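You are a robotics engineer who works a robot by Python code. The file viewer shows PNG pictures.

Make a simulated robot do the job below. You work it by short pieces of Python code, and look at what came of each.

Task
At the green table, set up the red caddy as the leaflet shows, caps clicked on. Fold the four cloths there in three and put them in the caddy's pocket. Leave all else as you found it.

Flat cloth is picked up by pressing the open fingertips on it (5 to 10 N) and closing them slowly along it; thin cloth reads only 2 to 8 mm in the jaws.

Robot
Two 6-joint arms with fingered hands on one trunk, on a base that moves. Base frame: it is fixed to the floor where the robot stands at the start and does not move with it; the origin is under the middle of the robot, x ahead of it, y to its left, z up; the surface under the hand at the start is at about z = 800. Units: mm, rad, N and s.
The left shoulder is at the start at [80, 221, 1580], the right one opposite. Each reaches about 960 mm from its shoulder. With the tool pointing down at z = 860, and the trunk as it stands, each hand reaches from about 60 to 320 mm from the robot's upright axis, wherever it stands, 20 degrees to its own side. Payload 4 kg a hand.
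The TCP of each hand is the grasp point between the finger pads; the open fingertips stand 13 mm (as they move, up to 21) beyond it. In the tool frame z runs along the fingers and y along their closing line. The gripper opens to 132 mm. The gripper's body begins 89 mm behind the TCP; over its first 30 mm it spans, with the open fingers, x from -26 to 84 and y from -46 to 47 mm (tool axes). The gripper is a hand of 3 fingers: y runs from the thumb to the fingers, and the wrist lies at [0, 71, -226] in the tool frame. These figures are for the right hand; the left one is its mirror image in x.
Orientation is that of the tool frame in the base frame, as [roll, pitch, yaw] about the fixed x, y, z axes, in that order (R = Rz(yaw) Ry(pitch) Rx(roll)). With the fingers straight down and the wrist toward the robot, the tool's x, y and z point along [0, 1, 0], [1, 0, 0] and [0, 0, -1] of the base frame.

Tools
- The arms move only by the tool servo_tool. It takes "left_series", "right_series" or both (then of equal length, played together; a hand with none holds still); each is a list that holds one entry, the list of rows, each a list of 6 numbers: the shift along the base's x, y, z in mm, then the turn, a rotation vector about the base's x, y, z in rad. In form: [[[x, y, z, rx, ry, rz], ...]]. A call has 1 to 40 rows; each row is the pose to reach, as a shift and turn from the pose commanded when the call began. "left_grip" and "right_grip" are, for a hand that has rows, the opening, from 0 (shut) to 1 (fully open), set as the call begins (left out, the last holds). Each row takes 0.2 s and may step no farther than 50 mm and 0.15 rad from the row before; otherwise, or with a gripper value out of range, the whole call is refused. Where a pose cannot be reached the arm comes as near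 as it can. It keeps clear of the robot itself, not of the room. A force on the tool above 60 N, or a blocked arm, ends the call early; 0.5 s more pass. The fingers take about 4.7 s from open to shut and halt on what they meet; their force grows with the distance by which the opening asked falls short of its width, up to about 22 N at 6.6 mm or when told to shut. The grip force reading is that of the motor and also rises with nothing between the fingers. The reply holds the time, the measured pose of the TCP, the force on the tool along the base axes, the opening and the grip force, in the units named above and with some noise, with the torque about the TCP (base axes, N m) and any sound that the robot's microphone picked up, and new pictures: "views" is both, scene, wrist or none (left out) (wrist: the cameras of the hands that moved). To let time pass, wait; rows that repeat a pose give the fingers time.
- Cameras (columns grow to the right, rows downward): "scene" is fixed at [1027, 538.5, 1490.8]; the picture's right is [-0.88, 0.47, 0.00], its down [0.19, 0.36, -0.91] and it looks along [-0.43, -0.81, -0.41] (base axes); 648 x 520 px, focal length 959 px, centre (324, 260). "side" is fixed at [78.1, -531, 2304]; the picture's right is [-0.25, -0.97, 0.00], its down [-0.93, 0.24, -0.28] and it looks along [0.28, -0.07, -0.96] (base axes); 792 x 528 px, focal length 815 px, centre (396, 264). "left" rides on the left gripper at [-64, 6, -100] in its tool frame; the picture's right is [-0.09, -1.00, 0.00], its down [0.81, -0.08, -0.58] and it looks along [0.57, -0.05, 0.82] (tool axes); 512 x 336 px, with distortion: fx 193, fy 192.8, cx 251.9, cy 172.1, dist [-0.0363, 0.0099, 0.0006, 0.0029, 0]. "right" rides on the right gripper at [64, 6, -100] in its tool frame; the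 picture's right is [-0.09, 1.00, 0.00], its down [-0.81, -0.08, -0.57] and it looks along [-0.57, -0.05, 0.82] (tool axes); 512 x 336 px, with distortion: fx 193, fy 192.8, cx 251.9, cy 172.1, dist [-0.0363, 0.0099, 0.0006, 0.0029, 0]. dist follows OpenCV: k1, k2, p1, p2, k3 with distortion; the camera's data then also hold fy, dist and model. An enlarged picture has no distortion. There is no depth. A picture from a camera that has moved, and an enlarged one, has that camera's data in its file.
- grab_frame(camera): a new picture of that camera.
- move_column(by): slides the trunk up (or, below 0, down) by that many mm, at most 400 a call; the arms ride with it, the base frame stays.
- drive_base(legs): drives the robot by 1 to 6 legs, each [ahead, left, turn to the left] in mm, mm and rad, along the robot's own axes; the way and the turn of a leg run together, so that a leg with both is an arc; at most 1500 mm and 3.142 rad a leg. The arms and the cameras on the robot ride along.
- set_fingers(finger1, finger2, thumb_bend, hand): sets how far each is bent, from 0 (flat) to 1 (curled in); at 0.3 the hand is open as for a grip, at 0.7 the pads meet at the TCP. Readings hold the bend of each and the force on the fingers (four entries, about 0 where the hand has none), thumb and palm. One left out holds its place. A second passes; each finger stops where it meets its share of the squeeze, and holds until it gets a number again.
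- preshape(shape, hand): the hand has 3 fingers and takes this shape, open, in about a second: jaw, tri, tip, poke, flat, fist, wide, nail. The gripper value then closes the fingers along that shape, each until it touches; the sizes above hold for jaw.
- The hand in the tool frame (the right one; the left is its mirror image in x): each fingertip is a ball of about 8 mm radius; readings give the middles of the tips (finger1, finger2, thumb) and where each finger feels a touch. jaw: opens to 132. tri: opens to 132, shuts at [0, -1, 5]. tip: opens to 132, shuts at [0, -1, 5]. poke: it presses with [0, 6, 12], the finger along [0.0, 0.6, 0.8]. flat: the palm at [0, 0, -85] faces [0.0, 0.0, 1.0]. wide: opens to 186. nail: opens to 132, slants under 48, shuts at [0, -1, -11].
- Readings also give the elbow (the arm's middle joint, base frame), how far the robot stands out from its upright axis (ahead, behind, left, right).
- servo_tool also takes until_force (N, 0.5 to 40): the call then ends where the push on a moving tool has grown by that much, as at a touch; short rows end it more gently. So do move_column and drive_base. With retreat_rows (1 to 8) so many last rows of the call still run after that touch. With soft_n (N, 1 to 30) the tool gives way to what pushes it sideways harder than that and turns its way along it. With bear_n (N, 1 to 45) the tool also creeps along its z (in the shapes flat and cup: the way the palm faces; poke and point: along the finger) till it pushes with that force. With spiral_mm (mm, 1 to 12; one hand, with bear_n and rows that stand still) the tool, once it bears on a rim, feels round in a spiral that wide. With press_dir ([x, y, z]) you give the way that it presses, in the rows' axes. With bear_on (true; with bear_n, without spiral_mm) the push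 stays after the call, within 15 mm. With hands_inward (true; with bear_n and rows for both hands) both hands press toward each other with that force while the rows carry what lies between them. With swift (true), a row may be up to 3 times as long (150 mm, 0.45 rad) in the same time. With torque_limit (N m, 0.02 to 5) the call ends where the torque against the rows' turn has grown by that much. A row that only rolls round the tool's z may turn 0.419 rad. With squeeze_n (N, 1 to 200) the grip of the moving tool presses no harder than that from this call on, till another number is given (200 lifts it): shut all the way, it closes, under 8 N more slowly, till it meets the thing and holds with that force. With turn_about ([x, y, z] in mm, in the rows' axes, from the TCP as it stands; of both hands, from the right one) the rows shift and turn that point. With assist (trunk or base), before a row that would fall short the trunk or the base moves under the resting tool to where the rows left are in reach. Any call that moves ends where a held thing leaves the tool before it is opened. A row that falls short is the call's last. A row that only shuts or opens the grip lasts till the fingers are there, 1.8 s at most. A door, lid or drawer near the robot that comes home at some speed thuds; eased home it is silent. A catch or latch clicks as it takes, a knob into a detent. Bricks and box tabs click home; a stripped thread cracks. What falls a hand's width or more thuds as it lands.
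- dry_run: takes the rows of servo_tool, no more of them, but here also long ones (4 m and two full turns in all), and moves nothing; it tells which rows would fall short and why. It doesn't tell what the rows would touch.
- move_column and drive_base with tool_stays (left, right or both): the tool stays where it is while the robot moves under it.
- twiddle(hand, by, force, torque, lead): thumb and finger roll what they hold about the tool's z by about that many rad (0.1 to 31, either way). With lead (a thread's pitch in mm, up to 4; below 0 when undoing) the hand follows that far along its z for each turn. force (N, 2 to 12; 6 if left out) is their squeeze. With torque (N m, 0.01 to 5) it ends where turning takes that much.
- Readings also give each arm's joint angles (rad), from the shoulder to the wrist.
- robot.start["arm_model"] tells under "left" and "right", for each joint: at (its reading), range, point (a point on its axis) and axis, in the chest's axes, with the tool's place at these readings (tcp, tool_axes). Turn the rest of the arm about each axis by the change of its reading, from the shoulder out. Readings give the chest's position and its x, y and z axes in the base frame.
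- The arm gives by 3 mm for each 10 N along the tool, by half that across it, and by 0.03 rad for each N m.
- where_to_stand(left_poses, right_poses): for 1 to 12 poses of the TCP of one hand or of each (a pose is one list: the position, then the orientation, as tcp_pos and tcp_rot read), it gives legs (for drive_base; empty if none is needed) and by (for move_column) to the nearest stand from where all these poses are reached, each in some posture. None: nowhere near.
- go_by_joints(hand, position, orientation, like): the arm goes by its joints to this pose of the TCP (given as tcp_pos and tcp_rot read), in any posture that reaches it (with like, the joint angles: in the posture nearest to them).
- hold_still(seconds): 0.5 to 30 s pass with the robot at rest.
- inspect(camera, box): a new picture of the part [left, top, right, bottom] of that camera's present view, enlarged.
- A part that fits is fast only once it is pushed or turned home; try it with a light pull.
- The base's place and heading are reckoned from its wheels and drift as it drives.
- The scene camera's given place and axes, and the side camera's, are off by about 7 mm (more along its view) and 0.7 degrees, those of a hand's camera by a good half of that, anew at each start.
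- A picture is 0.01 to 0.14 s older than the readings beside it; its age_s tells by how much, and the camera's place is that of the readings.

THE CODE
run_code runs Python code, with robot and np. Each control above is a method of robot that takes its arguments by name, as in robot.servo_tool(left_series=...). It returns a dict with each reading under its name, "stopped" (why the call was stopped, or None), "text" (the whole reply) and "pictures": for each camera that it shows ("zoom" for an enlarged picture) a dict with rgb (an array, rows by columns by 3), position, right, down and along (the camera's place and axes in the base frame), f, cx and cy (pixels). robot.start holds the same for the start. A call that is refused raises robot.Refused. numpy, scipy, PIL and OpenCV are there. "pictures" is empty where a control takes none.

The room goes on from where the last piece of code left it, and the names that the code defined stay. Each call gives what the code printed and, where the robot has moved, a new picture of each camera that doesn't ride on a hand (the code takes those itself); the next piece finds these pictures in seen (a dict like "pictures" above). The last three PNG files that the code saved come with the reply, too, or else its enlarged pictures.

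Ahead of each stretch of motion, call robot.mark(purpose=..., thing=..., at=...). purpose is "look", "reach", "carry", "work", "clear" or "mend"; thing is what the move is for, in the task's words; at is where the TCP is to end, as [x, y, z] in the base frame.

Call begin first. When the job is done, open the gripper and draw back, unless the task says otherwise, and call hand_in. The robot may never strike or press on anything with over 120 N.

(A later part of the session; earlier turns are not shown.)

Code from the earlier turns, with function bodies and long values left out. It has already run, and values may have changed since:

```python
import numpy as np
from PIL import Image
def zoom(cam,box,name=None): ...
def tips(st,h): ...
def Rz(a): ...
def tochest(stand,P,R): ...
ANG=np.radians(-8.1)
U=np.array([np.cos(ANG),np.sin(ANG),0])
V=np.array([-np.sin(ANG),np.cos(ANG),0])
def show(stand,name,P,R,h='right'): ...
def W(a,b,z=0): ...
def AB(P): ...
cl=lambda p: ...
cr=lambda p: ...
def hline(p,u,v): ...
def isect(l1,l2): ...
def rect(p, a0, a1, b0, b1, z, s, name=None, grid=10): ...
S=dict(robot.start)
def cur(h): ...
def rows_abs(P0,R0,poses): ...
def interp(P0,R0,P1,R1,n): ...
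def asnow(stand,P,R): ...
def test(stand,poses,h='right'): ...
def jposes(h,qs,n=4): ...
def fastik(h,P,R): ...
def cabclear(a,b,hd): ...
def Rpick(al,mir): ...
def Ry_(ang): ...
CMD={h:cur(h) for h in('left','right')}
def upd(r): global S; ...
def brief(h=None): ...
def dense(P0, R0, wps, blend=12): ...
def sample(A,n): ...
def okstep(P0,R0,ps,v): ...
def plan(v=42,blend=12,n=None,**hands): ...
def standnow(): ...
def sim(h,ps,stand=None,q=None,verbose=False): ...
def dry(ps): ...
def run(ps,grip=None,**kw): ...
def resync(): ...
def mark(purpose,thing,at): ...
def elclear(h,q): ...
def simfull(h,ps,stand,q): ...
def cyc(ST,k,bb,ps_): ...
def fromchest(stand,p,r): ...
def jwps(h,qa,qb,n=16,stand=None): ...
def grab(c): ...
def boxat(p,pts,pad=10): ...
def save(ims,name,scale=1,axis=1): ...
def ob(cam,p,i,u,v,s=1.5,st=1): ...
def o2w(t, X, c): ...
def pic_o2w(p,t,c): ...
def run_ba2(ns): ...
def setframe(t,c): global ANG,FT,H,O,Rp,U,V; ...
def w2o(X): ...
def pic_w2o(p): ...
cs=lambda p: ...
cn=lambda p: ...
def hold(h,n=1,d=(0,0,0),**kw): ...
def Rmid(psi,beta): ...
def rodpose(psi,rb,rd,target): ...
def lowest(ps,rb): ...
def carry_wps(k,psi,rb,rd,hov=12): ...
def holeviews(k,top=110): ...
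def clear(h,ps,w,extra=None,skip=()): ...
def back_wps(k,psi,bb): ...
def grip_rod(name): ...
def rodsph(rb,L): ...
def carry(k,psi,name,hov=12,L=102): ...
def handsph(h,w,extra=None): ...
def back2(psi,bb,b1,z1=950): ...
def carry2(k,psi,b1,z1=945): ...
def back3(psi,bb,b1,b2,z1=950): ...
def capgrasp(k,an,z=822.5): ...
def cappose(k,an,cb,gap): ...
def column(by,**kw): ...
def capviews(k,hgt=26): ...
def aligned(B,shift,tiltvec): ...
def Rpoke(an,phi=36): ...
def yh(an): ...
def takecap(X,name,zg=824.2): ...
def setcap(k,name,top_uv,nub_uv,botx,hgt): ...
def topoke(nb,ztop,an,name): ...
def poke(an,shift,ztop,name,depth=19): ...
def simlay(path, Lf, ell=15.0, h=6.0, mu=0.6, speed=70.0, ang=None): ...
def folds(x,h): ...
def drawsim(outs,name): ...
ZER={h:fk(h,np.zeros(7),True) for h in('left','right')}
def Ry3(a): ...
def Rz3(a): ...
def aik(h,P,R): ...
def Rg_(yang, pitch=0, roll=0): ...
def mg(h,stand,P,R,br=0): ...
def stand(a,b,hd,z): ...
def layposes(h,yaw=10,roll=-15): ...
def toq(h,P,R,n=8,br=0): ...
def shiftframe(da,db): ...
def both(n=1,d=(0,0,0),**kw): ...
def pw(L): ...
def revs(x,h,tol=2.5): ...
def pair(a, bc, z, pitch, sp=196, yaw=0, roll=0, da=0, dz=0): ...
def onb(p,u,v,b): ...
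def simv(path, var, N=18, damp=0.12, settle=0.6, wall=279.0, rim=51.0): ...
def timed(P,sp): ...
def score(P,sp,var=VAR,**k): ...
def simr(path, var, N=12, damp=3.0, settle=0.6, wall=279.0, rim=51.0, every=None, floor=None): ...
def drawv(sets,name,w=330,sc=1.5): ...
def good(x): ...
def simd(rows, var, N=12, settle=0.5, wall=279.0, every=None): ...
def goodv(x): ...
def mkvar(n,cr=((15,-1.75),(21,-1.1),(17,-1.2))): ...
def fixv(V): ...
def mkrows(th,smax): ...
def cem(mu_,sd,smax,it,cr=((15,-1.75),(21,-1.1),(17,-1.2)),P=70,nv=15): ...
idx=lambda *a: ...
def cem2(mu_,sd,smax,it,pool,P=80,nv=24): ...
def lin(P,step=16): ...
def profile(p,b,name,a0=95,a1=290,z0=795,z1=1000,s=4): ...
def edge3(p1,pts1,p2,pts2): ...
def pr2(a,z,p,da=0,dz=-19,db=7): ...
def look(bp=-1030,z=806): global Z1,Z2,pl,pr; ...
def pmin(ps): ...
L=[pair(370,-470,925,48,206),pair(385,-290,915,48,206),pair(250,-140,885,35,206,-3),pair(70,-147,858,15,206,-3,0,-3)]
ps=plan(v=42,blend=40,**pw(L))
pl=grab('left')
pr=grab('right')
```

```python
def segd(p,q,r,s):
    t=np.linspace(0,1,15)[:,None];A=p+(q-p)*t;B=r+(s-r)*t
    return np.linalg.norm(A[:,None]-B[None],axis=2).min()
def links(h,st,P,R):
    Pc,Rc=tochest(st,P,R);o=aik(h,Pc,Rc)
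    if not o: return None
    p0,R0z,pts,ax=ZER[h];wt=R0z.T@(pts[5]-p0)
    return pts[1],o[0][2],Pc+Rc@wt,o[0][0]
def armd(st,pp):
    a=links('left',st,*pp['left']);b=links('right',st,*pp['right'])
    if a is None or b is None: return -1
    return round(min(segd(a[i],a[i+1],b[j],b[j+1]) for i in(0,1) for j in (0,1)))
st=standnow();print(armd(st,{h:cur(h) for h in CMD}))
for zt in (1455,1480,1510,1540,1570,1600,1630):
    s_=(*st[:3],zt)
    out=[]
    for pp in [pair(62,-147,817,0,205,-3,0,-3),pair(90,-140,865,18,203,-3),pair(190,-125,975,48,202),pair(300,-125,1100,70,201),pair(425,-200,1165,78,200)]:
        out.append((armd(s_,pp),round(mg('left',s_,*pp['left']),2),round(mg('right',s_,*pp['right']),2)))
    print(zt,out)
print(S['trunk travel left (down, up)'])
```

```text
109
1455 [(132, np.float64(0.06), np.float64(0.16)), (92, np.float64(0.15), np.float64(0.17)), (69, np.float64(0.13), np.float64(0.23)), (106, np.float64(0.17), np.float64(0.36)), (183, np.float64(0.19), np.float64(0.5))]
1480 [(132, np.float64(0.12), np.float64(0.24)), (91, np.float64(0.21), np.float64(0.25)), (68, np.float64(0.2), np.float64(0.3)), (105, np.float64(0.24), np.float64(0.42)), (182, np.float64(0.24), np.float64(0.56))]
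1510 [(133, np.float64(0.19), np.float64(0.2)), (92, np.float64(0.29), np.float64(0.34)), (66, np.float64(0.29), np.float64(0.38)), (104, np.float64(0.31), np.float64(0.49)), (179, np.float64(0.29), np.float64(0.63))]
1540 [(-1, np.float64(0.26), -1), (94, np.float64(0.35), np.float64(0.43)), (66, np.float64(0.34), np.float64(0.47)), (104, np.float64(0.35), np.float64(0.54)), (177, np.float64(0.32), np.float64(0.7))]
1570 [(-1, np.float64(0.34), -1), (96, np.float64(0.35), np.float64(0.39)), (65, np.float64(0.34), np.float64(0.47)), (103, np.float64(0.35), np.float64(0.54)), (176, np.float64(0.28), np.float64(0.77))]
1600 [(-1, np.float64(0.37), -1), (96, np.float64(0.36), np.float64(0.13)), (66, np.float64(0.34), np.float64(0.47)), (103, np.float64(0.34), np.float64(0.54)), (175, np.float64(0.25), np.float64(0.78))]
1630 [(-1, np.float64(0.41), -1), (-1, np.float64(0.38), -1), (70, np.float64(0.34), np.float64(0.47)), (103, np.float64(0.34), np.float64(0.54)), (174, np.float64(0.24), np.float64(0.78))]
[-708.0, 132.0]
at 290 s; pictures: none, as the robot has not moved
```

```python
def sc_(st,pp):
    a=links('left',st,*pp['left']);b=links('right',st,*pp['right'])
    if a is None or b is None: return -1,-1
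    d=min(segd(a[1],a[2],b[1],b[2]),segd(a[0],a[1],b[1],b[2]),segd(a[1],a[2],b[0],b[1]))
    return min(a[3],b[3]),d
for zt in (1455,):
  s_=(*st[:3],zt)
  for z_,pitches in ((817,(0,)),(900,(0,20)),(1000,(0,20,40)),(1100,(20,40,60)),(1165,(40,60,75))):
    for p_ in pitches:
        print('z',z_,'pitch',p_)
        for bc in (-147,-220,-300,-380):
            print('  ',bc,' '.join('%5.2f/%3d'%sc_(s_,pair(a_,bc,z_,p_,202)) for a_ in (60,120,180,240,300,360,420)))
```

```text
z 817 pitch 0
   -147  0.03/129 -0.07/152 -1.00/ -1 -1.00/ -1 -1.00/ -1 -1.00/ -1 -1.00/ -1
   -220 -0.05/162 -0.14/176 -0.20/185 -1.00/ -1 -1.00/ -1 -1.00/ -1 -1.00/ -1
   -300 -0.41/195 -0.21/198 -0.25/199 -0.26/200 -1.00/ -1 -1.00/ -1 -1.00/ -1
   -380 -0.17/202 -0.21/202 -0.25/202 -0.27/202 -1.00/ -1 -1.00/ -1 -1.00/ -1
z 900 pitch 0
   -147 -0.17/129 -0.27/153 -0.34/166 -1.00/ -1 -1.00/ -1 -1.00/ -1 -1.00/ -1
   -220 -0.26/161 -0.36/176 -0.42/185 -0.45/190 -1.00/ -1 -1.00/ -1 -1.00/ -1
   -300 -0.45/194 -0.44/198 -0.49/199 -0.50/200 -0.49/200 -1.00/ -1 -1.00/ -1
   -380 -0.40/202 -0.45/202 -0.49/202 -0.51/202 -0.49/202 -1.00/ -1 -1.00/ -1
z 900 pitch 20
   -147  0.06/ 55  0.00/113 -0.07/146 -0.11/162 -0.13/173 -1.00/ -1 -1.00/ -1
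   -220 -0.02/103 -0.02/153 -0.09/172 -0.15/183 -0.16/188 -1.00/ -1 -1.00/ -1
   -300 -0.58/177 -0.53/192 -0.26/197 -0.17/199 -0.19/200 -0.18/200 -1.00/ -1
   -380 -0.12/202 -0.14/202 -0.13/202 -0.17/202 -0.19/202 -0.18/202 -0.15/202
z 1000 pitch 0
   -147 -0.41/129 -0.51/162 -0.58/173 -0.61/179 -1.00/ -1 -1.00/ -1 -1.00/ -1
   -220 -0.52/167 -0.63/181 -0.69/188 -0.71/192 -0.70/194 -1.00/ -1 -1.00/ -1
   -300 -0.67/195 -0.75/198 -0.79/199 -0.79/200 -0.77/200 -1.00/ -1 -1.00/ -1
   -380 -0.68/202 -0.77/202 -0.80/202 -0.80/202 -0.77/202 -0.72/202 -1.00/ -1
z 1000 pitch 20
   -147 -0.21/ 62 -0.31/114 -0.37/153 -0.41/171 -0.41/178 -1.00/ -1 -1.00/ -1
   -220 -0.28/104 -0.33/161 -0.41/178 -0.45/186 -0.46/191 -0.44/194 -1.00/ -1
   -300 -0.55/178 -0.42/193 -0.44/198 -0.49/199 -0.49/200 -0.47/200 -0.42/201
   -380 -0.42/202 -0.43/202 -0.45/202 -0.49/202 -0.50/202 -0.47/202 -0.43/202
z 1000 pitch 40
   -147 -0.08/ 31 -0.04/ 39 -0.06/ 97 -0.08/141 -0.09/165 -0.08/174 -0.05/181
   -220 -0.07/ 37 -0.06/ 71 -0.03/149 -0.05/172 -0.09/183 -0.09/189 -0.07/193
   -300 -0.11/ 17 -0.47/165 -0.53/190 -0.27/196 -0.07/199 -0.09/200 -0.08/200
   -380 -0.12/202 -0.09/202 -0.09/202 -0.07/202 -0.07/202 -0.09/202 -0.08/202
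z 1100 pitch 20
   -147 -0.57/ 73 -0.65/116 -0.69/150 -0.70/177 -0.69/186 -0.65/188 -1.00/ -1
   -220 -0.60/111 -0.72/158 -0.77/189 -0.79/193 -0.76/195 -0.72/196 -0.65/197
   -300 -0.64/185 -0.80/197 -0.85/199 -0.85/200 -0.82/201 -0.76/201 -0.69/201
   -380 -0.74/202 -0.81/202 -0.86/202 -0.86/202 -0.82/202 -0.77/202 -0.69/202
z 1100 pitch 40
   -147 -0.43/  9 -0.44/ 54 -0.44/102 -0.44/140 -0.42/169 -0.39/184 -0.34/187
   -220 -0.37/ 19 -0.36/ 88 -0.41/145 -0.44/183 -0.44/190 -0.42/193 -0.37/195
   -300 -1.00/ -1 -0.40/171 -0.36/194 -0.43/199 -0.45/200 -0.43/200 -0.39/201
   -380 -1.00/ -1 -0.43/202 -0.40/202 -0.43/202 -0.45/202 -0.43/202 -0.39/202
z 1100 pitch 60
   -147 -0.42/ 83 -0.20/ 24 -0.11/ 39 -0.06/ 93 -0.02/135  0.01/167  0.04/178
   -220 -0.58/101 -0.17/ 21 -0.15/ 67 -0.09/139  0.01/176  0.04/186  0.05/191
   -300 -1.05/167 -0.27/ 37 -0.35/159 -0.44/190 -0.15/197  0.07/199  0.07/200
   -380 -0.39/202 -0.28/202 -0.26/202 -0.18/202 -0.07/202  0.06/202  0.07/202
z 1165 pitch 40
   -147 -0.75/ 14 -0.75/ 60 -0.73/104 -0.70/139 -0.65/167 -0.59/190 -0.51/191
   -220 -1.00/ -1 -0.76/ 98 -0.76/143 -0.74/178 -0.69/196 -0.63/197 -0.56/197
   -300 -1.00/ -1 -1.00/ -1 -0.76/199 -0.76/200 -0.72/201 -0.66/201 -0.58/201
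   -380 -1.00/ -1 -1.00/ -1 -1.00/ -1 -0.76/202 -0.72/202 -0.66/202 -0.58/202
z 1165 pitch 60
   -147 -0.55/ 65 -0.45/ 10 -0.37/ 49 -0.31/ 96 -0.26/135 -0.21/164 -0.15/185
   -220 -0.58/ 92 -0.39/ 35 -0.29/ 83 -0.25/138 -0.23/176 -0.20/192 -0.16/194
   -300 -1.00/ -1 -1.00/ -1 -1.00/ -1 -0.32/194 -0.19/199 -0.19/200 -0.16/200
   -380 -1.00/ -1 -1.00/ -1 -1.00/ -1 -0.33/202 -0.19/202 -0.19/202 -0.16/202
z 1165 pitch 75
   -147 -0.59/114 -0.32/ 57 -0.12/  5 -0.03/ 61  0.04/109  0.14/147  0.19/175
   -220 -0.79/141 -0.44/ 69 -0.21/ 16 -0.17/ 97 -0.09/155  0.02/183  0.16/189
   -300 -1.26/188 -0.86/146 -0.32/ 35 -0.44/177 -0.29/194 -0.06/198  0.09/200
   -380 -0.70/202 -0.38/202 -0.33/202 -0.28/202 -0.19/202 -0.06/202  0.08/202
at 290 s; pictures: none, as the robot has not moved
```

```python
print(AB([0,0,0]),np.degrees(ANG))
now={h:cur(h) for h in CMD}
PY=[pair(62,-147,817,0,205,-3,0,-3),pair(90,-147,865,18,203,-3),pair(190,-160,975,48,202),pair(270,-200,1100,70,201),pair(300,-240,1150,75,200)]
res=[]
for a_ in (-198,-230,-260,-300,-340):
  for b_ in (-420,-380,-330,-280,-230,-180):
    for hd_ in (-23,-10,0,10,23):
      for zt in (1455,1520):
        s_=stand(a_,b_,hd_,zt)
        v=[sc_(s_,pp) for pp in PY+[now]]
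        m=min(x_[0] for x_ in v);d=min(x_[1] for x_ in v)
        res.append((round(min(m,(d-110)/200),2),round(m,2),round(d),a_,b_,hd_,zt))
for zt in (1455,1520):
    for r in sorted([r for r in res if r[-1]==zt],reverse=True)[:14]: print(r)
```

```text
[-324.25  -43.27    0.  ] -8.285800922665747
(np.float64(-0.03), np.float64(-0.03), 115, -230, -420, -23, 1455)
(np.float64(-0.04), np.float64(-0.04), 138, -260, -420, -23, 1455)
(np.float64(-0.07), np.float64(-0.07), 144, -198, -420, -10, 1455)
(np.float64(-0.07), np.float64(-0.07), 142, -230, -380, -23, 1455)
(np.float64(-0.09), np.float64(-0.09), 156, -230, -420, -10, 1455)
(np.float64(-0.09), np.float64(-0.09), 155, -260, -380, -23, 1455)
(np.float64(-0.12), np.float64(-0.08), 86, -198, -420, -23, 1455)
(np.float64(-0.12), np.float64(-0.12), 194, -340, -420, 23, 1455)
(np.float64(-0.12), np.float64(-0.12), 164, -198, -420, 0, 1455)
(np.float64(-0.12), np.float64(-0.12), 164, -260, -420, -10, 1455)
(np.float64(-0.13), np.float64(-0.13), 167, -300, -380, -23, 1455)
(np.float64(-0.14), np.float64(-0.14), 172, -230, -380, -10, 1455)
(np.float64(-0.15), np.float64(-0.15), 198, -340, -380, 23, 1455)
(np.float64(-0.15), np.float64(-0.15), 173, -300, -420, -10, 1455)
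(np.float64(0.13), np.float64(0.13), 194, -340, -420, 23, 1520)
(np.float64(0.09), np.float64(0.09), 198, -340, -380, 23, 1520)
(np.float64(0.06), np.float64(0.06), 200, -340, -330, 23, 1520)
(np.float64(0.05), np.float64(0.05), 200, -340, -280, 23, 1520)
(np.float64(0.05), np.float64(0.05), 192, -300, -420, 23, 1520)
(np.float64(0.04), np.float64(0.04), 191, -340, -420, 10, 1520)
(np.float64(0.03), np.float64(0.03), 163, -260, -420, -10, 1520)
(np.float64(0.02), np.float64(0.02), 200, -198, -180, -23, 1520)
(np.float64(0.02), np.float64(0.02), 197, -300, -380, 23, 1520)
(np.float64(0.02), np.float64(0.02), 190, -260, -420, 23, 1520)
(np.float64(0.01), np.float64(0.01), 200, -340, -230, 23, 1520)
(np.float64(0.01), np.float64(0.01), 196, -340, -380, 10, 1520)
(np.float64(0.01), np.float64(0.01), 188, -300, -420, 10, 1520)
(np.float64(0.01), np.float64(0.01), 182, -300, -420, 0, 1520)
at 290 s; pictures: none, as the robot has not moved
```

```python
def q_(s_,pp):
    m,d=sc_(s_,pp);return min(m,(d-110)/200)
res=[]
for a_ in (-198,-240,-280,-320,-360):
  for b_ in (-420,-360,-300,-240):
    for hd_ in (-23,0,23):
      for zt in (1455,1520,1580):
        s_=stand(a_,b_,hd_,zt)
        v=[q_(s_,pair(62,-147,817,0,205,-3,0,-3))]
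        if v[0]<0.03: continue
        pt=[]
        for (aa,bb,zz,pr_) in ((90,-147,865,(10,20,30,40)),(190,-160,975,(30,45,60)),(280,-200,1130,(60,70,80))):
            o=max((q_(s_,pair(aa,bb,zz,p_,202)),p_) for p_ in pr_);v.append(o[0]);pt.append(o[1])
        res.append((round(float(min(v)),2),[round(float(x_),2) for x_ in v],pt,round(float(q_(s_,now)),2),a_,b_,hd_,zt))
for zt in (1455,1520,1580):
    for r in sorted([r for r in res if r[-1]==zt],reverse=True)[:8]: print(r)
```

```text
(-0.07, [0.06, -0.01, -0.07, 0.02], [10, 45, 80], -0.01, -198, -420, -23, 1455)
(0.16, [0.16, 0.4, 0.42, 0.44], [40, 60, 80], 0.25, -360, -420, 23, 1520)
(0.13, [0.13, 0.44, 0.45, 0.46], [40, 60, 80], 0.21, -360, -360, 23, 1520)
(0.08, [0.08, 0.38, 0.4, 0.44], [40, 60, 80], 0.2, -320, -420, 23, 1520)
(0.08, [0.08, 0.33, 0.29, 0.4], [40, 60, 70], 0.2, -360, -300, 23, 1520)
(0.05, [0.08, 0.06, 0.05, 0.12], [10, 30, 70], -0.0, -198, -420, -23, 1520)
(0.04, [0.04, 0.37, 0.37, 0.41], [40, 60, 80], 0.17, -320, -360, 23, 1520)
(0.03, [0.08, 0.12, 0.1, 0.03], [30, 60, 60], 0.11, -240, -360, -23, 1520)
(0.03, [0.03, 0.34, 0.39, 0.43], [40, 60, 80], 0.17, -280, -420, 23, 1520)
(0.27, [0.27, 0.39, 0.41, 0.44], [30, 45, 70], 0.36, -280, -420, 23, 1580)
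(0.22, [0.22, 0.43, 0.4, 0.36], [30, 45, 80], 0.33, -280, -360, 23, 1580)
(0.22, [0.22, 0.37, 0.39, 0.41], [30, 45, 70], 0.34, -240, -420, 23, 1580)
(0.2, [0.2, 0.46, 0.37, 0.33], [30, 45, 80], 0.29, -280, -240, 23, 1580)
(0.2, [0.2, 0.4, 0.36, 0.41], [30, 45, 80], 0.32, -280, -300, 23, 1580)
(0.19, [0.19, 0.31, 0.27, 0.3], [20, 45, 70], 0.34, -198, -420, 23, 1580)
(0.17, [0.17, 0.29, 0.34, 0.39], [40, 45, 70], 0.32, -240, -360, 23, 1580)
(0.15, [0.15, 0.46, 0.45, 0.35], [40, 60, 80], 0.3, -240, -240, 23, 1580)
at 290 s; pictures: none, as the robot has not moved
```

```python
from scipy.optimize import minimize
import time
def pp_(v,sp=202):
    a_,bc,z_,p_,psi,yl,yr,ro=v
    c,s=np.cos(np.radians(psi)),np.sin(np.radians(psi));Q=Rz(np.radians(psi))
    return {'left':(W(a_-s*sp/2,bc+c*sp/2,z_),Q@Rg_(yl,p_,ro)),'right':(W(a_+s*sp/2,bc-c*sp/2,z_),Q@Rg_(yr,p_,ro))}
def q2(s_,pp):
    a=links('left',s_,*pp['left']);b=links('right',s_,*pp['right'])
    if a is None or b is None: return -1,-1,-1
    t=np.linspace(0,1,25)[:,None];
    B=b[1]+(b[2]-b[1])*t;A=np.r_[a[1]+(a[2]-a[1])*t[::3],a[1]+(a[0]-a[1])*t[:12:3]]
    return a[3],b[3],np.linalg.norm(A[:,None]-B[None],axis=2).min()
def cost(v,s_,z_,prev):
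    vv=[v[0]*10,v[1]*10,z_,*v[2:]];a,b,d=q2(s_,pp_(vv))
    m=np.array([a,b,(d-110)/150]);sm=-np.log(np.exp(-m*30).sum())/30
    return -min(sm,0.25)+1e-4*(v[3]**2*.3+v[4]**2+v[5]**2+v[6]**2)*.6+2e-4*((v[:2]-prev[:2])**2).sum()+2e-5*((v[2:]-prev[2:])**2).sum()
for zt in (1455,1490):
    s_=(*st[:3],zt);prev=np.array([6.,-14.7,0,0,0,0,0]);print(zt)
    for z_ in (840,870,900,940,980,1020,1060,1100,1140,1165):
        r=minimize(cost,prev,args=(s_,z_,prev),method='Powell',options=dict(xtol=.05,ftol=1e-4));prev=r.x
        vv=[prev[0]*10,prev[1]*10,z_,*prev[2:]];print(np.round(vv),np.round(q2(s_,pp_(vv)),2))
```

```text
1455
[  48. -150.  840.    2.   -1.  -10.  -13.    6.] [  0.17   0.22 137.71]
[110. -65. 870.   5.   7. -25. -17.  15.] [  0.27   0.34 152.04]
[162. -59. 900.  14.   3. -17.  -9.  20.] [  0.27   0.38 152.9 ]
[182. -44. 940.  18.   3. -18.  -6.  23.] [  0.27   0.36 151.77]
[182. -44. 980.  18.  -1. -17.  -8.  27.] [  0.27   0.36 151.71]
[ 178.  -28. 1020.   19.   -1.  -19.   -9.   29.] [  0.27   0.35 152.75]
[ 243.  -29. 1060.   27.   -6.  -21.   -4.   28.] [  0.26   0.35 153.88]
[ 273.   10. 1100.   38.    6.  -22.   -4.   28.] [  0.26   0.41 155.04]
[ 305.   31. 1140.   39.    2.  -24.   -1.   30.] [  0.26   0.44 155.99]
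[ 308.   40. 1165.   41.    1.  -25.   -1.   31.] [  0.26   0.45 154.55]
1490
[ 112. -118.  840.    8.    7.  -17.  -12.    5.] [  0.26   0.35 151.12]
[130. -94. 870.  11.   8. -19. -13.   9.] [  0.27   0.38 152.54]
[162. -93. 900.  18.   6. -18. -13.   9.] [  0.26   0.38 153.16]
[192. -80. 940.  21.   3. -19.  -8.  14.] [  0.27   0.36 152.54]
[217. -76. 980.  27.   2. -15.  -3.  18.] [  0.27   0.35 151.97]
[ 212.  -73. 1020.   29.    1.  -18.   -9.   19.] [  0.27   0.34 153.2 ]
[ 280.  -76. 1060.   46.    5.  -13.   -3.   14.] [  0.26   0.39 154.26]
[ 324.  -95. 1100.   54.   -1.   -6.   -1.   17.] [  0.26   0.45 157.01]
[ 347.  -76. 1140.   56.   -3.  -11.   -3.   20.] [  0.26   0.49 156.95]
[ 371.  -59. 1165.   58.   -1.  -12.   -1.   20.] [  0.25   0.51 157.67]
at 290 s; pictures: none, as the robot has not moved
```

```python
def chk(ps,s_=None,show=False):
    s_=s_ or standnow();n=len(next(iter(ps.values())))
    o=np.array([q2(s_,{h:(ps[h][i] if h in ps else CMD[h]) for h in CMD}) for i in range(n)])
    if show: print(np.round(o,2).T)
    return dict(n=n,l=(round(o[:,0].min(),2),int(o[:,0].argmin())),r=(round(o[:,1].min(),2),int(o[:,1].argmin())),d=(round(o[:,2].min()),int(o[:,2].argmin())))
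def planfrom(start,L,**kw):
    old=dict(CMD)
    for h in start: CMD[h]=start[h]
    try: return plan(**kw,**pw(L))
    finally:
        for h in old: CMD[h]=old[h]
PIN={'left':(W(59,-45,818),Rg_(-3)),'right':(W(62,-250,818),Rg_(-3))}
for cand in ([[62,-147,818,0,0,-3,-3,0],[72,-140,845,3,0,-8,-7,6],[130,-110,900,14,0,-14,-8,13],[200,-95,990,28,0,-14,-6,17],[290,-100,1090,48,0,-12,-4,16],[390,-130,1160,66,0,-6,0,10],[450,-270,1165,78,0,0,0,2],[445,-420,1165,78,0,0,0,-3],[400,-580,1165,76,0,2,2,-6],[290,-770,1165,74,0,5,5,-10],[245,-900,1165,72,0,5,5,-10]],):
    LC=[pp_(v,202) for v in cand[1:]]
    pc=planfrom(PIN,LC,v=30,blend=40);print(chk(pc,show=True))
L=[{'left':(W(85,-43,850),Rg_(-6,4,3)),'right':(W(88,-248,850),Rg_(-6,4,3))},{'left':(W(62,-45,835),Rg_(-3,0,1)),'right':(W(65,-250,835),Rg_(-3,0,1))},PIN]
ps=plan(v=25,blend=10,**pw(L));print(chk(ps,show=True))
```

```text
[[  0.07   0.09   0.12   0.15   0.17   0.18   0.18   0.17   0.16   0.14   0.13   0.11   0.1    0.09   0.08   0.07   0.08   0.1    0.13   0.17   0.17
    0.17   0.17   0.16   0.16   0.15   0.15   0.16   0.16   0.17   0.18   0.2    0.22   0.25   0.24   0.23   0.21   0.2    0.2    0.19   0.19   0.19
    0.2    0.21   0.22   0.24   0.24]
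 [  0.16   0.17   0.19   0.21   0.22   0.23   0.23   0.23   0.23   0.24   0.24   0.25   0.26   0.27   0.29   0.31   0.34   0.37   0.39   0.41   0.44
    0.46   0.48   0.49   0.49   0.48   0.47   0.46   0.45   0.43   0.42   0.4    0.39   0.38   0.37   0.36   0.35   0.34   0.33   0.33   0.32   0.31
    0.3    0.29   0.27   0.27   0.27]
 [135.88 138.87 140.85 142.23 143.88 145.88 148.26 150.95 153.85 156.84 159.88 160.34 160.36 161.88 164.89 169.1  174.62 177.77 181.66 186.26 191.39
  194.88 198.27 201.64 203.68 203.67 203.6  203.51 203.42 203.34 203.25 203.17 203.07 202.97 202.35 201.24 199.56 197.06 193.87 190.03 185.57 180.51
  174.94 169.25 163.4  158.2  155.83]]
{'n': 47, 'l': (np.float64(0.07), 0), 'r': (np.float64(0.16), 0), 'd': (136, 0)}
[[  0.13   0.11   0.08   0.05   0.03   0.04   0.06]
 [  0.19   0.18   0.16   0.14   0.13   0.14   0.16]
 [114.01 123.69 134.59 141.87 141.26 135.88 132.85]]
{'n': 7, 'l': (np.float64(0.03), 4), 'r': (np.float64(0.13), 4), 'd': (114, 0)}
at 290 s; pictures: none, as the robot has not moved
```

```python
PIN={'left':(W(58.5,-45,818),Rg_(-3)),'right':(W(62,-250,818),Rg_(-3))}
L=[{'left':(W(92,-42,853),Rg_(-8,7,4)),'right':(W(95,-248,853),Rg_(-7,7,3))},{'left':(W(60,-45,832),Rg_(-4,1.5,1.5)),'right':(W(63.5,-250,832),Rg_(-3,1,1))},PIN]
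ps=plan(v=18,blend=8,**pw(L));print(chk(ps,show=True))
mark('reach','yellow cloth',PIN['left'][0])
run(ps);brief()
pl=grab('left');pr=grab('right');save([pl,pr],'b.png',1.6)
print(AB(tips(S,'left')[2]),AB(tips(S,'right')[2]))
```

```text
[[  0.14   0.13   0.12   0.11   0.1    0.09   0.08   0.07   0.06   0.06]
 [  0.2    0.19   0.18   0.17   0.17   0.16   0.14   0.13   0.15   0.16]
 [112.54 119.07 126.61 134.17 138.99 140.75 138.6  135.71 133.24 132.74]]
{'n': 10, 'l': (np.float64(0.06), 9), 'r': (np.float64(0.13), 7), 'd': (113, 0)}
t=293.8 stop=None
left: ab=[ 57.21 -47.34 819.5 ] F=[1.1, 0.2, -0.4] M=[-0.03, 0.18, 0.02] w=28.4 gf=0.0 ff=[0.0, 0.0, 0.1, 0.0, 0.0, 0.1] tips=[[-12.5, 22.1, 4.4], [12.2, 22.1, 4.1], [0.5, -22.9, 3.8]] q=[1.274, -0.346, 0.0, 1.899, -0.583, -1.946, -1.035]
right: ab=[  61.12 -252.52  818.  ] F=[0.2, 0.3, 0.1] M=[-0.05, 0.04, 0.01] w=27.8 gf=0.1 ff=[0.0, 0.0, 0.0, 0.0, 0.0, 0.0] tips=[[12.4, 22.8, 4.9], [-12.0, 21.1, 5.0], [0.2, -23.1, 3.9]] q=[-1.262, 0.407, 0.0, 1.035, 0.557, -1.859, 0.955]
[ 34.4  -45.5  815.57] [  38.09 -251.09  813.97]
at 294 s; pictures: scene, side, b.png
```

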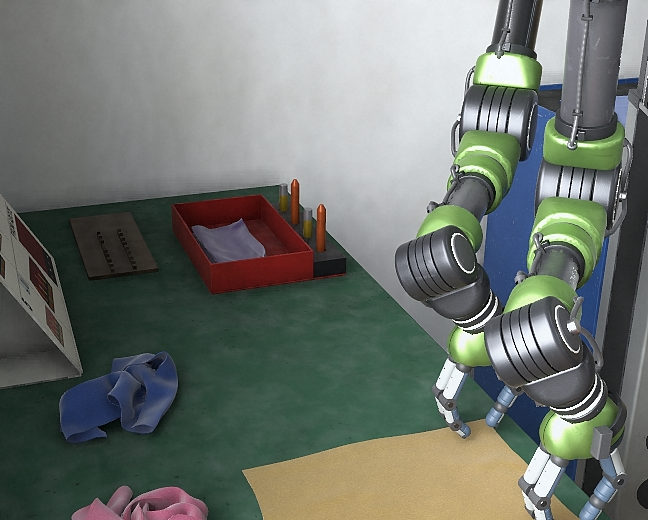

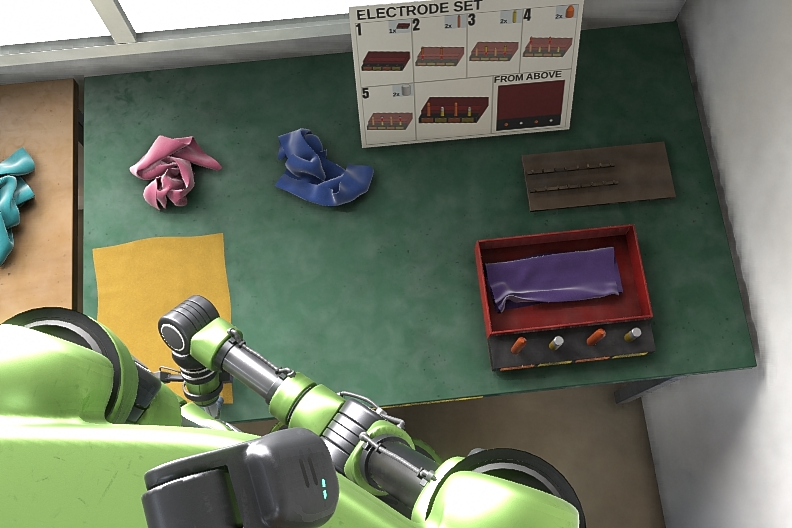

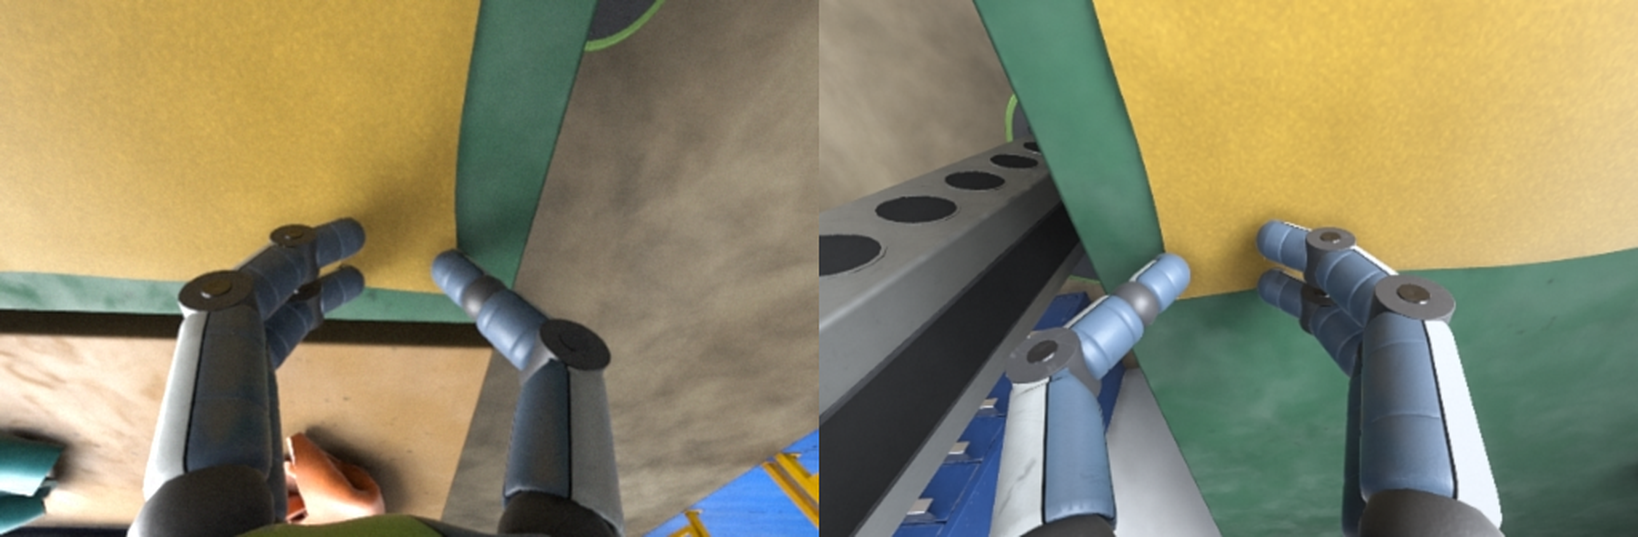

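```python
resync()
mark('work','yellow cloth',W(59,-46,815))
both(4,d=U*2+V*1,bear_n=8);brief()
both(8,grip={'left':0,'right':0},bear_n=8);brief()
pl=grab('left');pr=grab('right');save([pl,pr],'b.png',1.6)
```

```text
t=295.1 stop=None
left: ab=[ 59.33 -45.92 814.4 ] F=[0.5, 1.4, 9.3] M=[-0.16, 0.33, 0.04] w=29.3 gf=7.0 ff=[0.1, 0.0, 0.0, 0.0, 0.1, 0.0] tips=[[-12.5, 22.1, 4.4], [12.2, 22.1, 4.1], [0.5, -22.9, 3.8]] q=[1.269, -0.335, 0.0, 1.874, -0.581, -1.939, -1.023]
right: ab=[  62.94 -251.14  815.1 ] F=[-1.9, -0.2, 8.6] M=[0.01, 0.09, 0.0] w=28.4 gf=0.0 ff=[0.0, 0.1, 0.0, 0.0, 0.0, 0.1] tips=[[12.4, 22.8, 4.9], [-12.0, 21.4, 4.5], [0.2, -23.1, 3.9]] q=[-1.26, 0.421, 0.0, 1.002, 0.557, -1.845, 0.942]
t=298.8 stop=None
left: ab=[ 59.98 -46.23 812.3 ] F=[1.8, -2.8, 8.6] M=[-0.05, 0.11, 0.01] w=6.7 gf=22.1 ff=[0.0, 0.1, 0.0, 0.0, 0.0, 0.0] tips=[[-12.0, 5.6, 3.4], [12.5, 6.5, 2.9], [0.4, -3.8, -1.5]] q=[1.269, -0.335, 0.0, 1.869, -0.576, -1.93, -1.019]
right: ab=[  63.28 -249.98  814.7 ] F=[-1.3, 2.8, 7.6] M=[-0.09, 0.03, 0.02] w=0.0 gf=22.0 ff=[0.0, 0.0, 0.0, 0.0, 0.0, 0.0] tips=[[12.5, 3.5, 5.6], [-11.8, 6.1, 5.3], [-0.3, -8.0, 3.3]] q=[-1.262, 0.428, 0.0, 0.988, 0.555, -1.843, 0.942]
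at 299 s; pictures: scene, side, b.png
```

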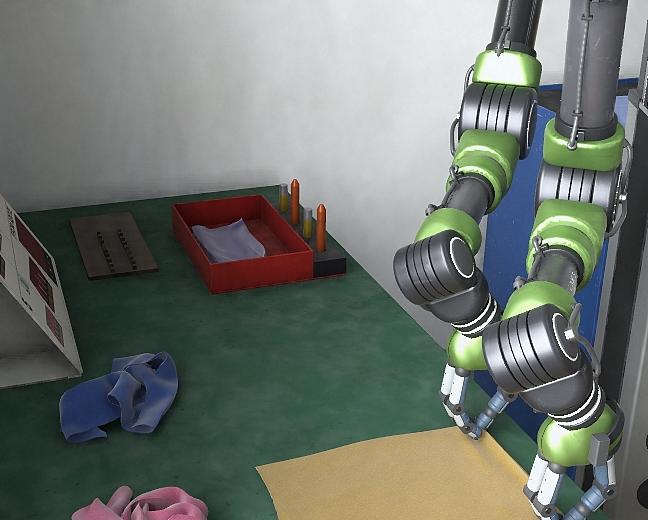

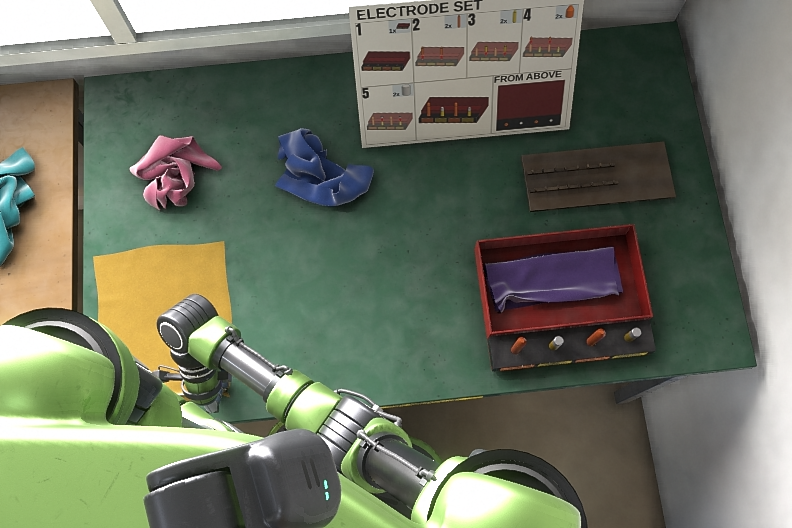

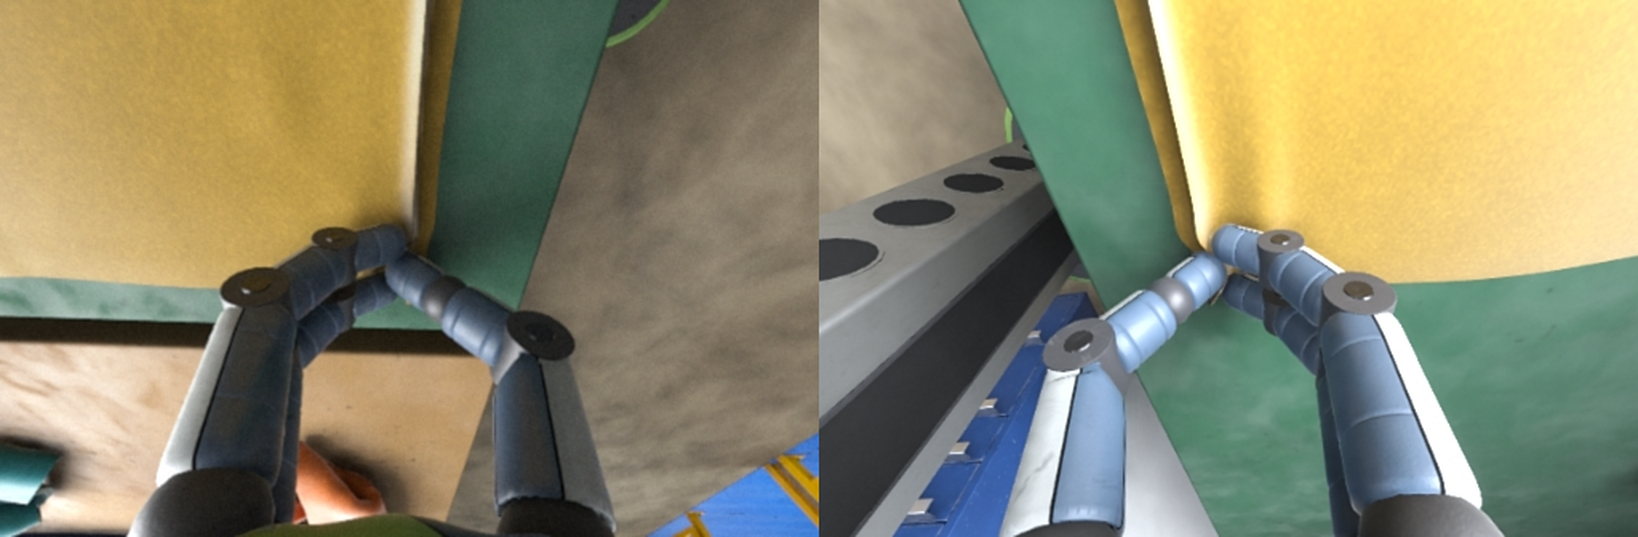

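```python
resync()
cand=[[72,-140,845,4,0,-8,-7,6],[130,-110,900,15,0,-14,-8,13],[200,-95,990,31,0,-14,-6,17],[290,-100,1090,51,0,-12,-4,16],[390,-130,1160,67,0,-6,0,10],[450,-270,1165,78,0,0,0,2],[445,-420,1165,78,0,0,0,-3],[400,-580,1165,76,0,2,2,-6],[290,-770,1165,74,0,5,5,-10],[245,-900,1165,72,0,5,5,-10]]
LC=[pp_(v,200) for v in cand]
ps=plan(v=26,blend=30,**pw(LC[:2]));print(chk(ps))
mark('carry','yellow cloth',W(245,-1000,1165))
run(ps);brief()
pl=zoom('left',[170,90,330,230]);pr=zoom('right',[170,90,330,230]);save([pl,pr],'b.png',1.2)
```

```text
{'n': 7, 'l': (np.float64(0.08), 0), 'r': (np.float64(0.17), 0), 'd': (136, 0)}
t=300.7 stop=None
left: ab=[129.92 -10.17 897.3 ] F=[0.1, 0.3, -0.4] M=[-0.2, 0.01, 0.0] w=0.9 gf=22.2 ff=[0.0, 0.0, 0.0, 0.1, 0.0, 0.0] tips=[[-12.0, 2.9, 2.4], [11.9, 3.0, 2.7], [0.0, -0.7, -1.1]] q=[1.161, -0.38, 0.0, 2.152, -0.579, -1.796, -1.051]
right: ab=[ 130.26 -211.02  896.2 ] F=[-0.5, -0.1, -0.7] M=[0.15, -0.11, 0.03] w=0.0 gf=21.7 ff=[0.0, 0.0, 0.0, 0.0, 0.1, 0.1] tips=[[12.5, 3.5, 5.6], [-11.8, 6.1, 5.3], [0.7, -6.9, 2.6]] q=[-1.229, 0.36, 0.0, 1.342, 0.534, -1.751, 0.986]
at 302 s; pictures: scene, side, b.png
```

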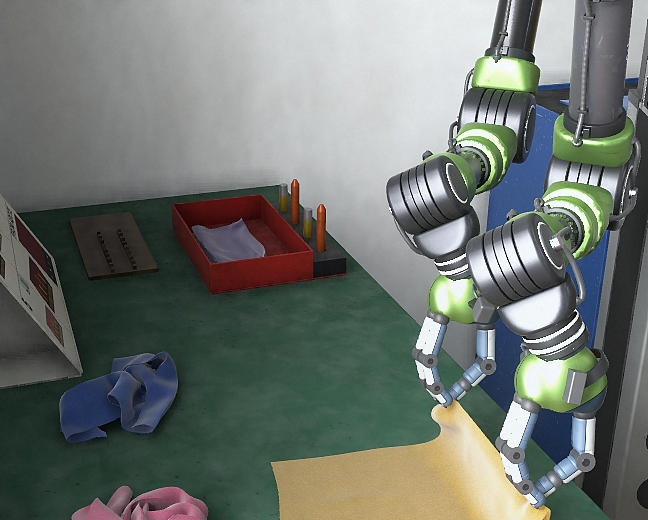

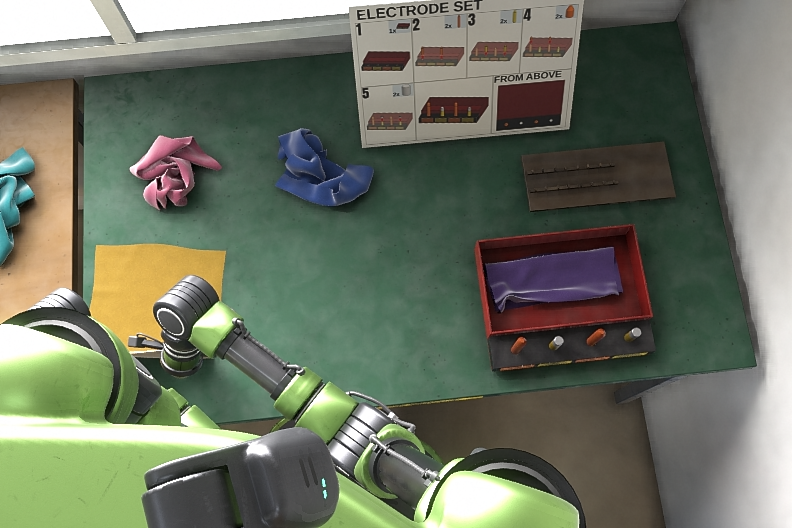

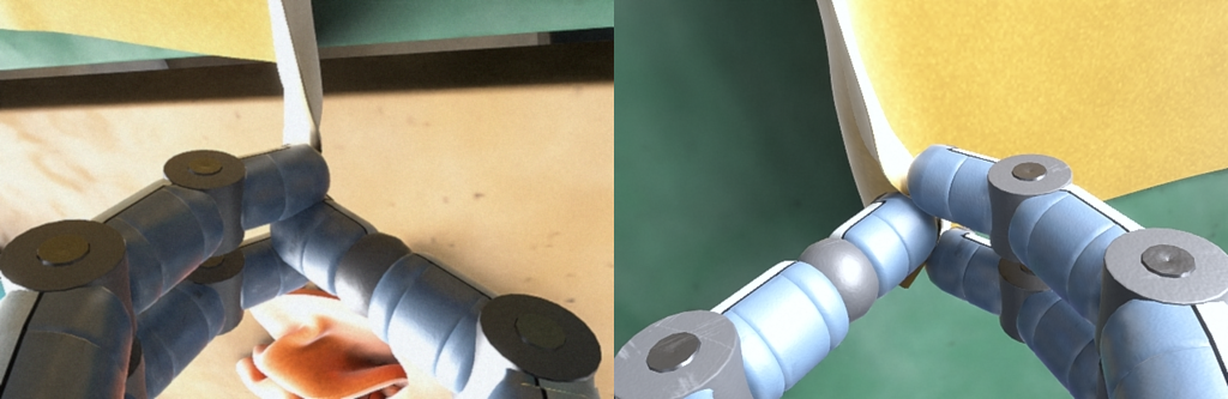

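```python
a1=zoom('scene',[490,450,600,520]);a2=zoom('scene',[400,360,510,440]);a3=zoom('left',[215,125,285,195]);a4=zoom('right',[220,125,290,195])
save([a1,a2],'a.png',1.3);save([a3,a4],'b.png',1.3)
```

```text
at 307 s; pictures: a.png, b.png
```

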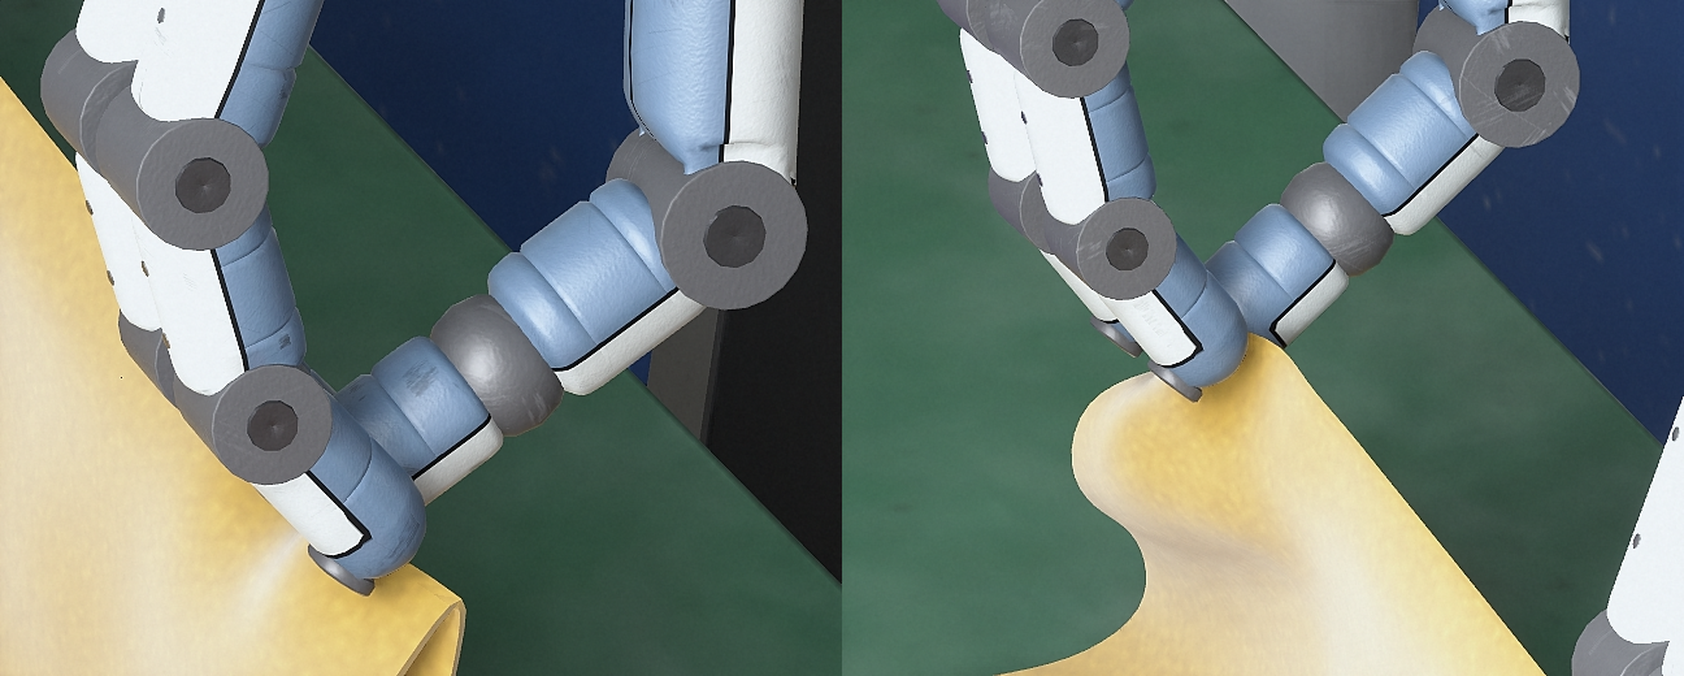

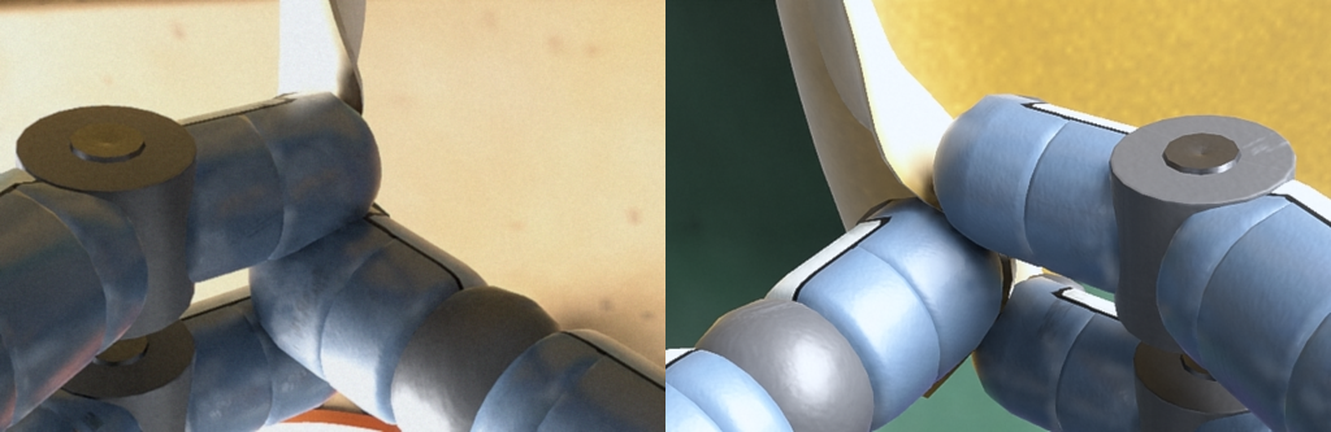

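```python
D1={'left':(W(57,-36,818),Rg_(-4,-1,0)),'right':(W(60,-240,819),Rg_(-3,0,0))}
ps=plan(v=24,blend=20,**pw([pp_([72,-134,845,3,0,-8,-7,5],202),D1]));print(chk(ps))
for p_ in (0,-1,-2,-3): print(p_,[np.round(q2(standnow(),{'left':(W(57,-36,815),Rg_(y_,p_,0)),'right':D1['right']}),2)[0] for y_ in (0,-4,-8)])
mark('mend','yellow cloth',D1['left'][0])
run(ps);hold('left',3,grip={'left':0.25});brief()
pl=grab('left');rect(cl(pl),0,130,-110,10,802,5,'a.png',10);a1=zoom('scene',[470,430,648,520]);save([pl,a1],'b.png',1.4)
```

```text
{'n': 7, 'l': (np.float64(0.06), 6), 'r': (np.float64(0.18), 5), 'd': (127, 6)}
0 [np.float64(0.05), np.float64(0.09), np.float64(0.12)]
-1 [np.float64(0.04), np.float64(0.07), np.float64(0.11)]
-2 [np.float64(0.02), np.float64(0.06), np.float64(0.09)]
-3 [np.float64(0.01), np.float64(0.04), np.float64(0.08)]
t=311.9 stop=None
left: ab=[ 57.11 -36.24 817.5 ] F=[-0.3, 0.7, 0.2] M=[-0.11, -0.04, 0.01] w=33.1 gf=0.0 ff=[0.0, 0.1, 0.1, 0.0, 0.0, 0.0] tips=[[-12.9, 23.4, 5.0], [12.0, 24.1, 5.3], [-0.5, -24.9, 4.0]] q=[1.285, -0.314, 0.0, 1.864, -0.611, -1.946, -1.063]
right: ab=[  59.74 -241.6   815.8 ] F=[-0.1, 0.1, 1.7] M=[0.03, 0.01, 0.01] w=0.0 gf=22.3 ff=[0.0, 0.0, 0.0, 0.0, 0.1, 0.0] tips=[[12.5, 3.5, 5.6], [-12.1, 6.7, 4.9], [0.7, -6.9, 2.6]] q=[-1.278, 0.438, 0.0, 0.977, 0.559, -1.833, 0.958]
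at 314 s; pictures: scene, side, a.png, b.png
```

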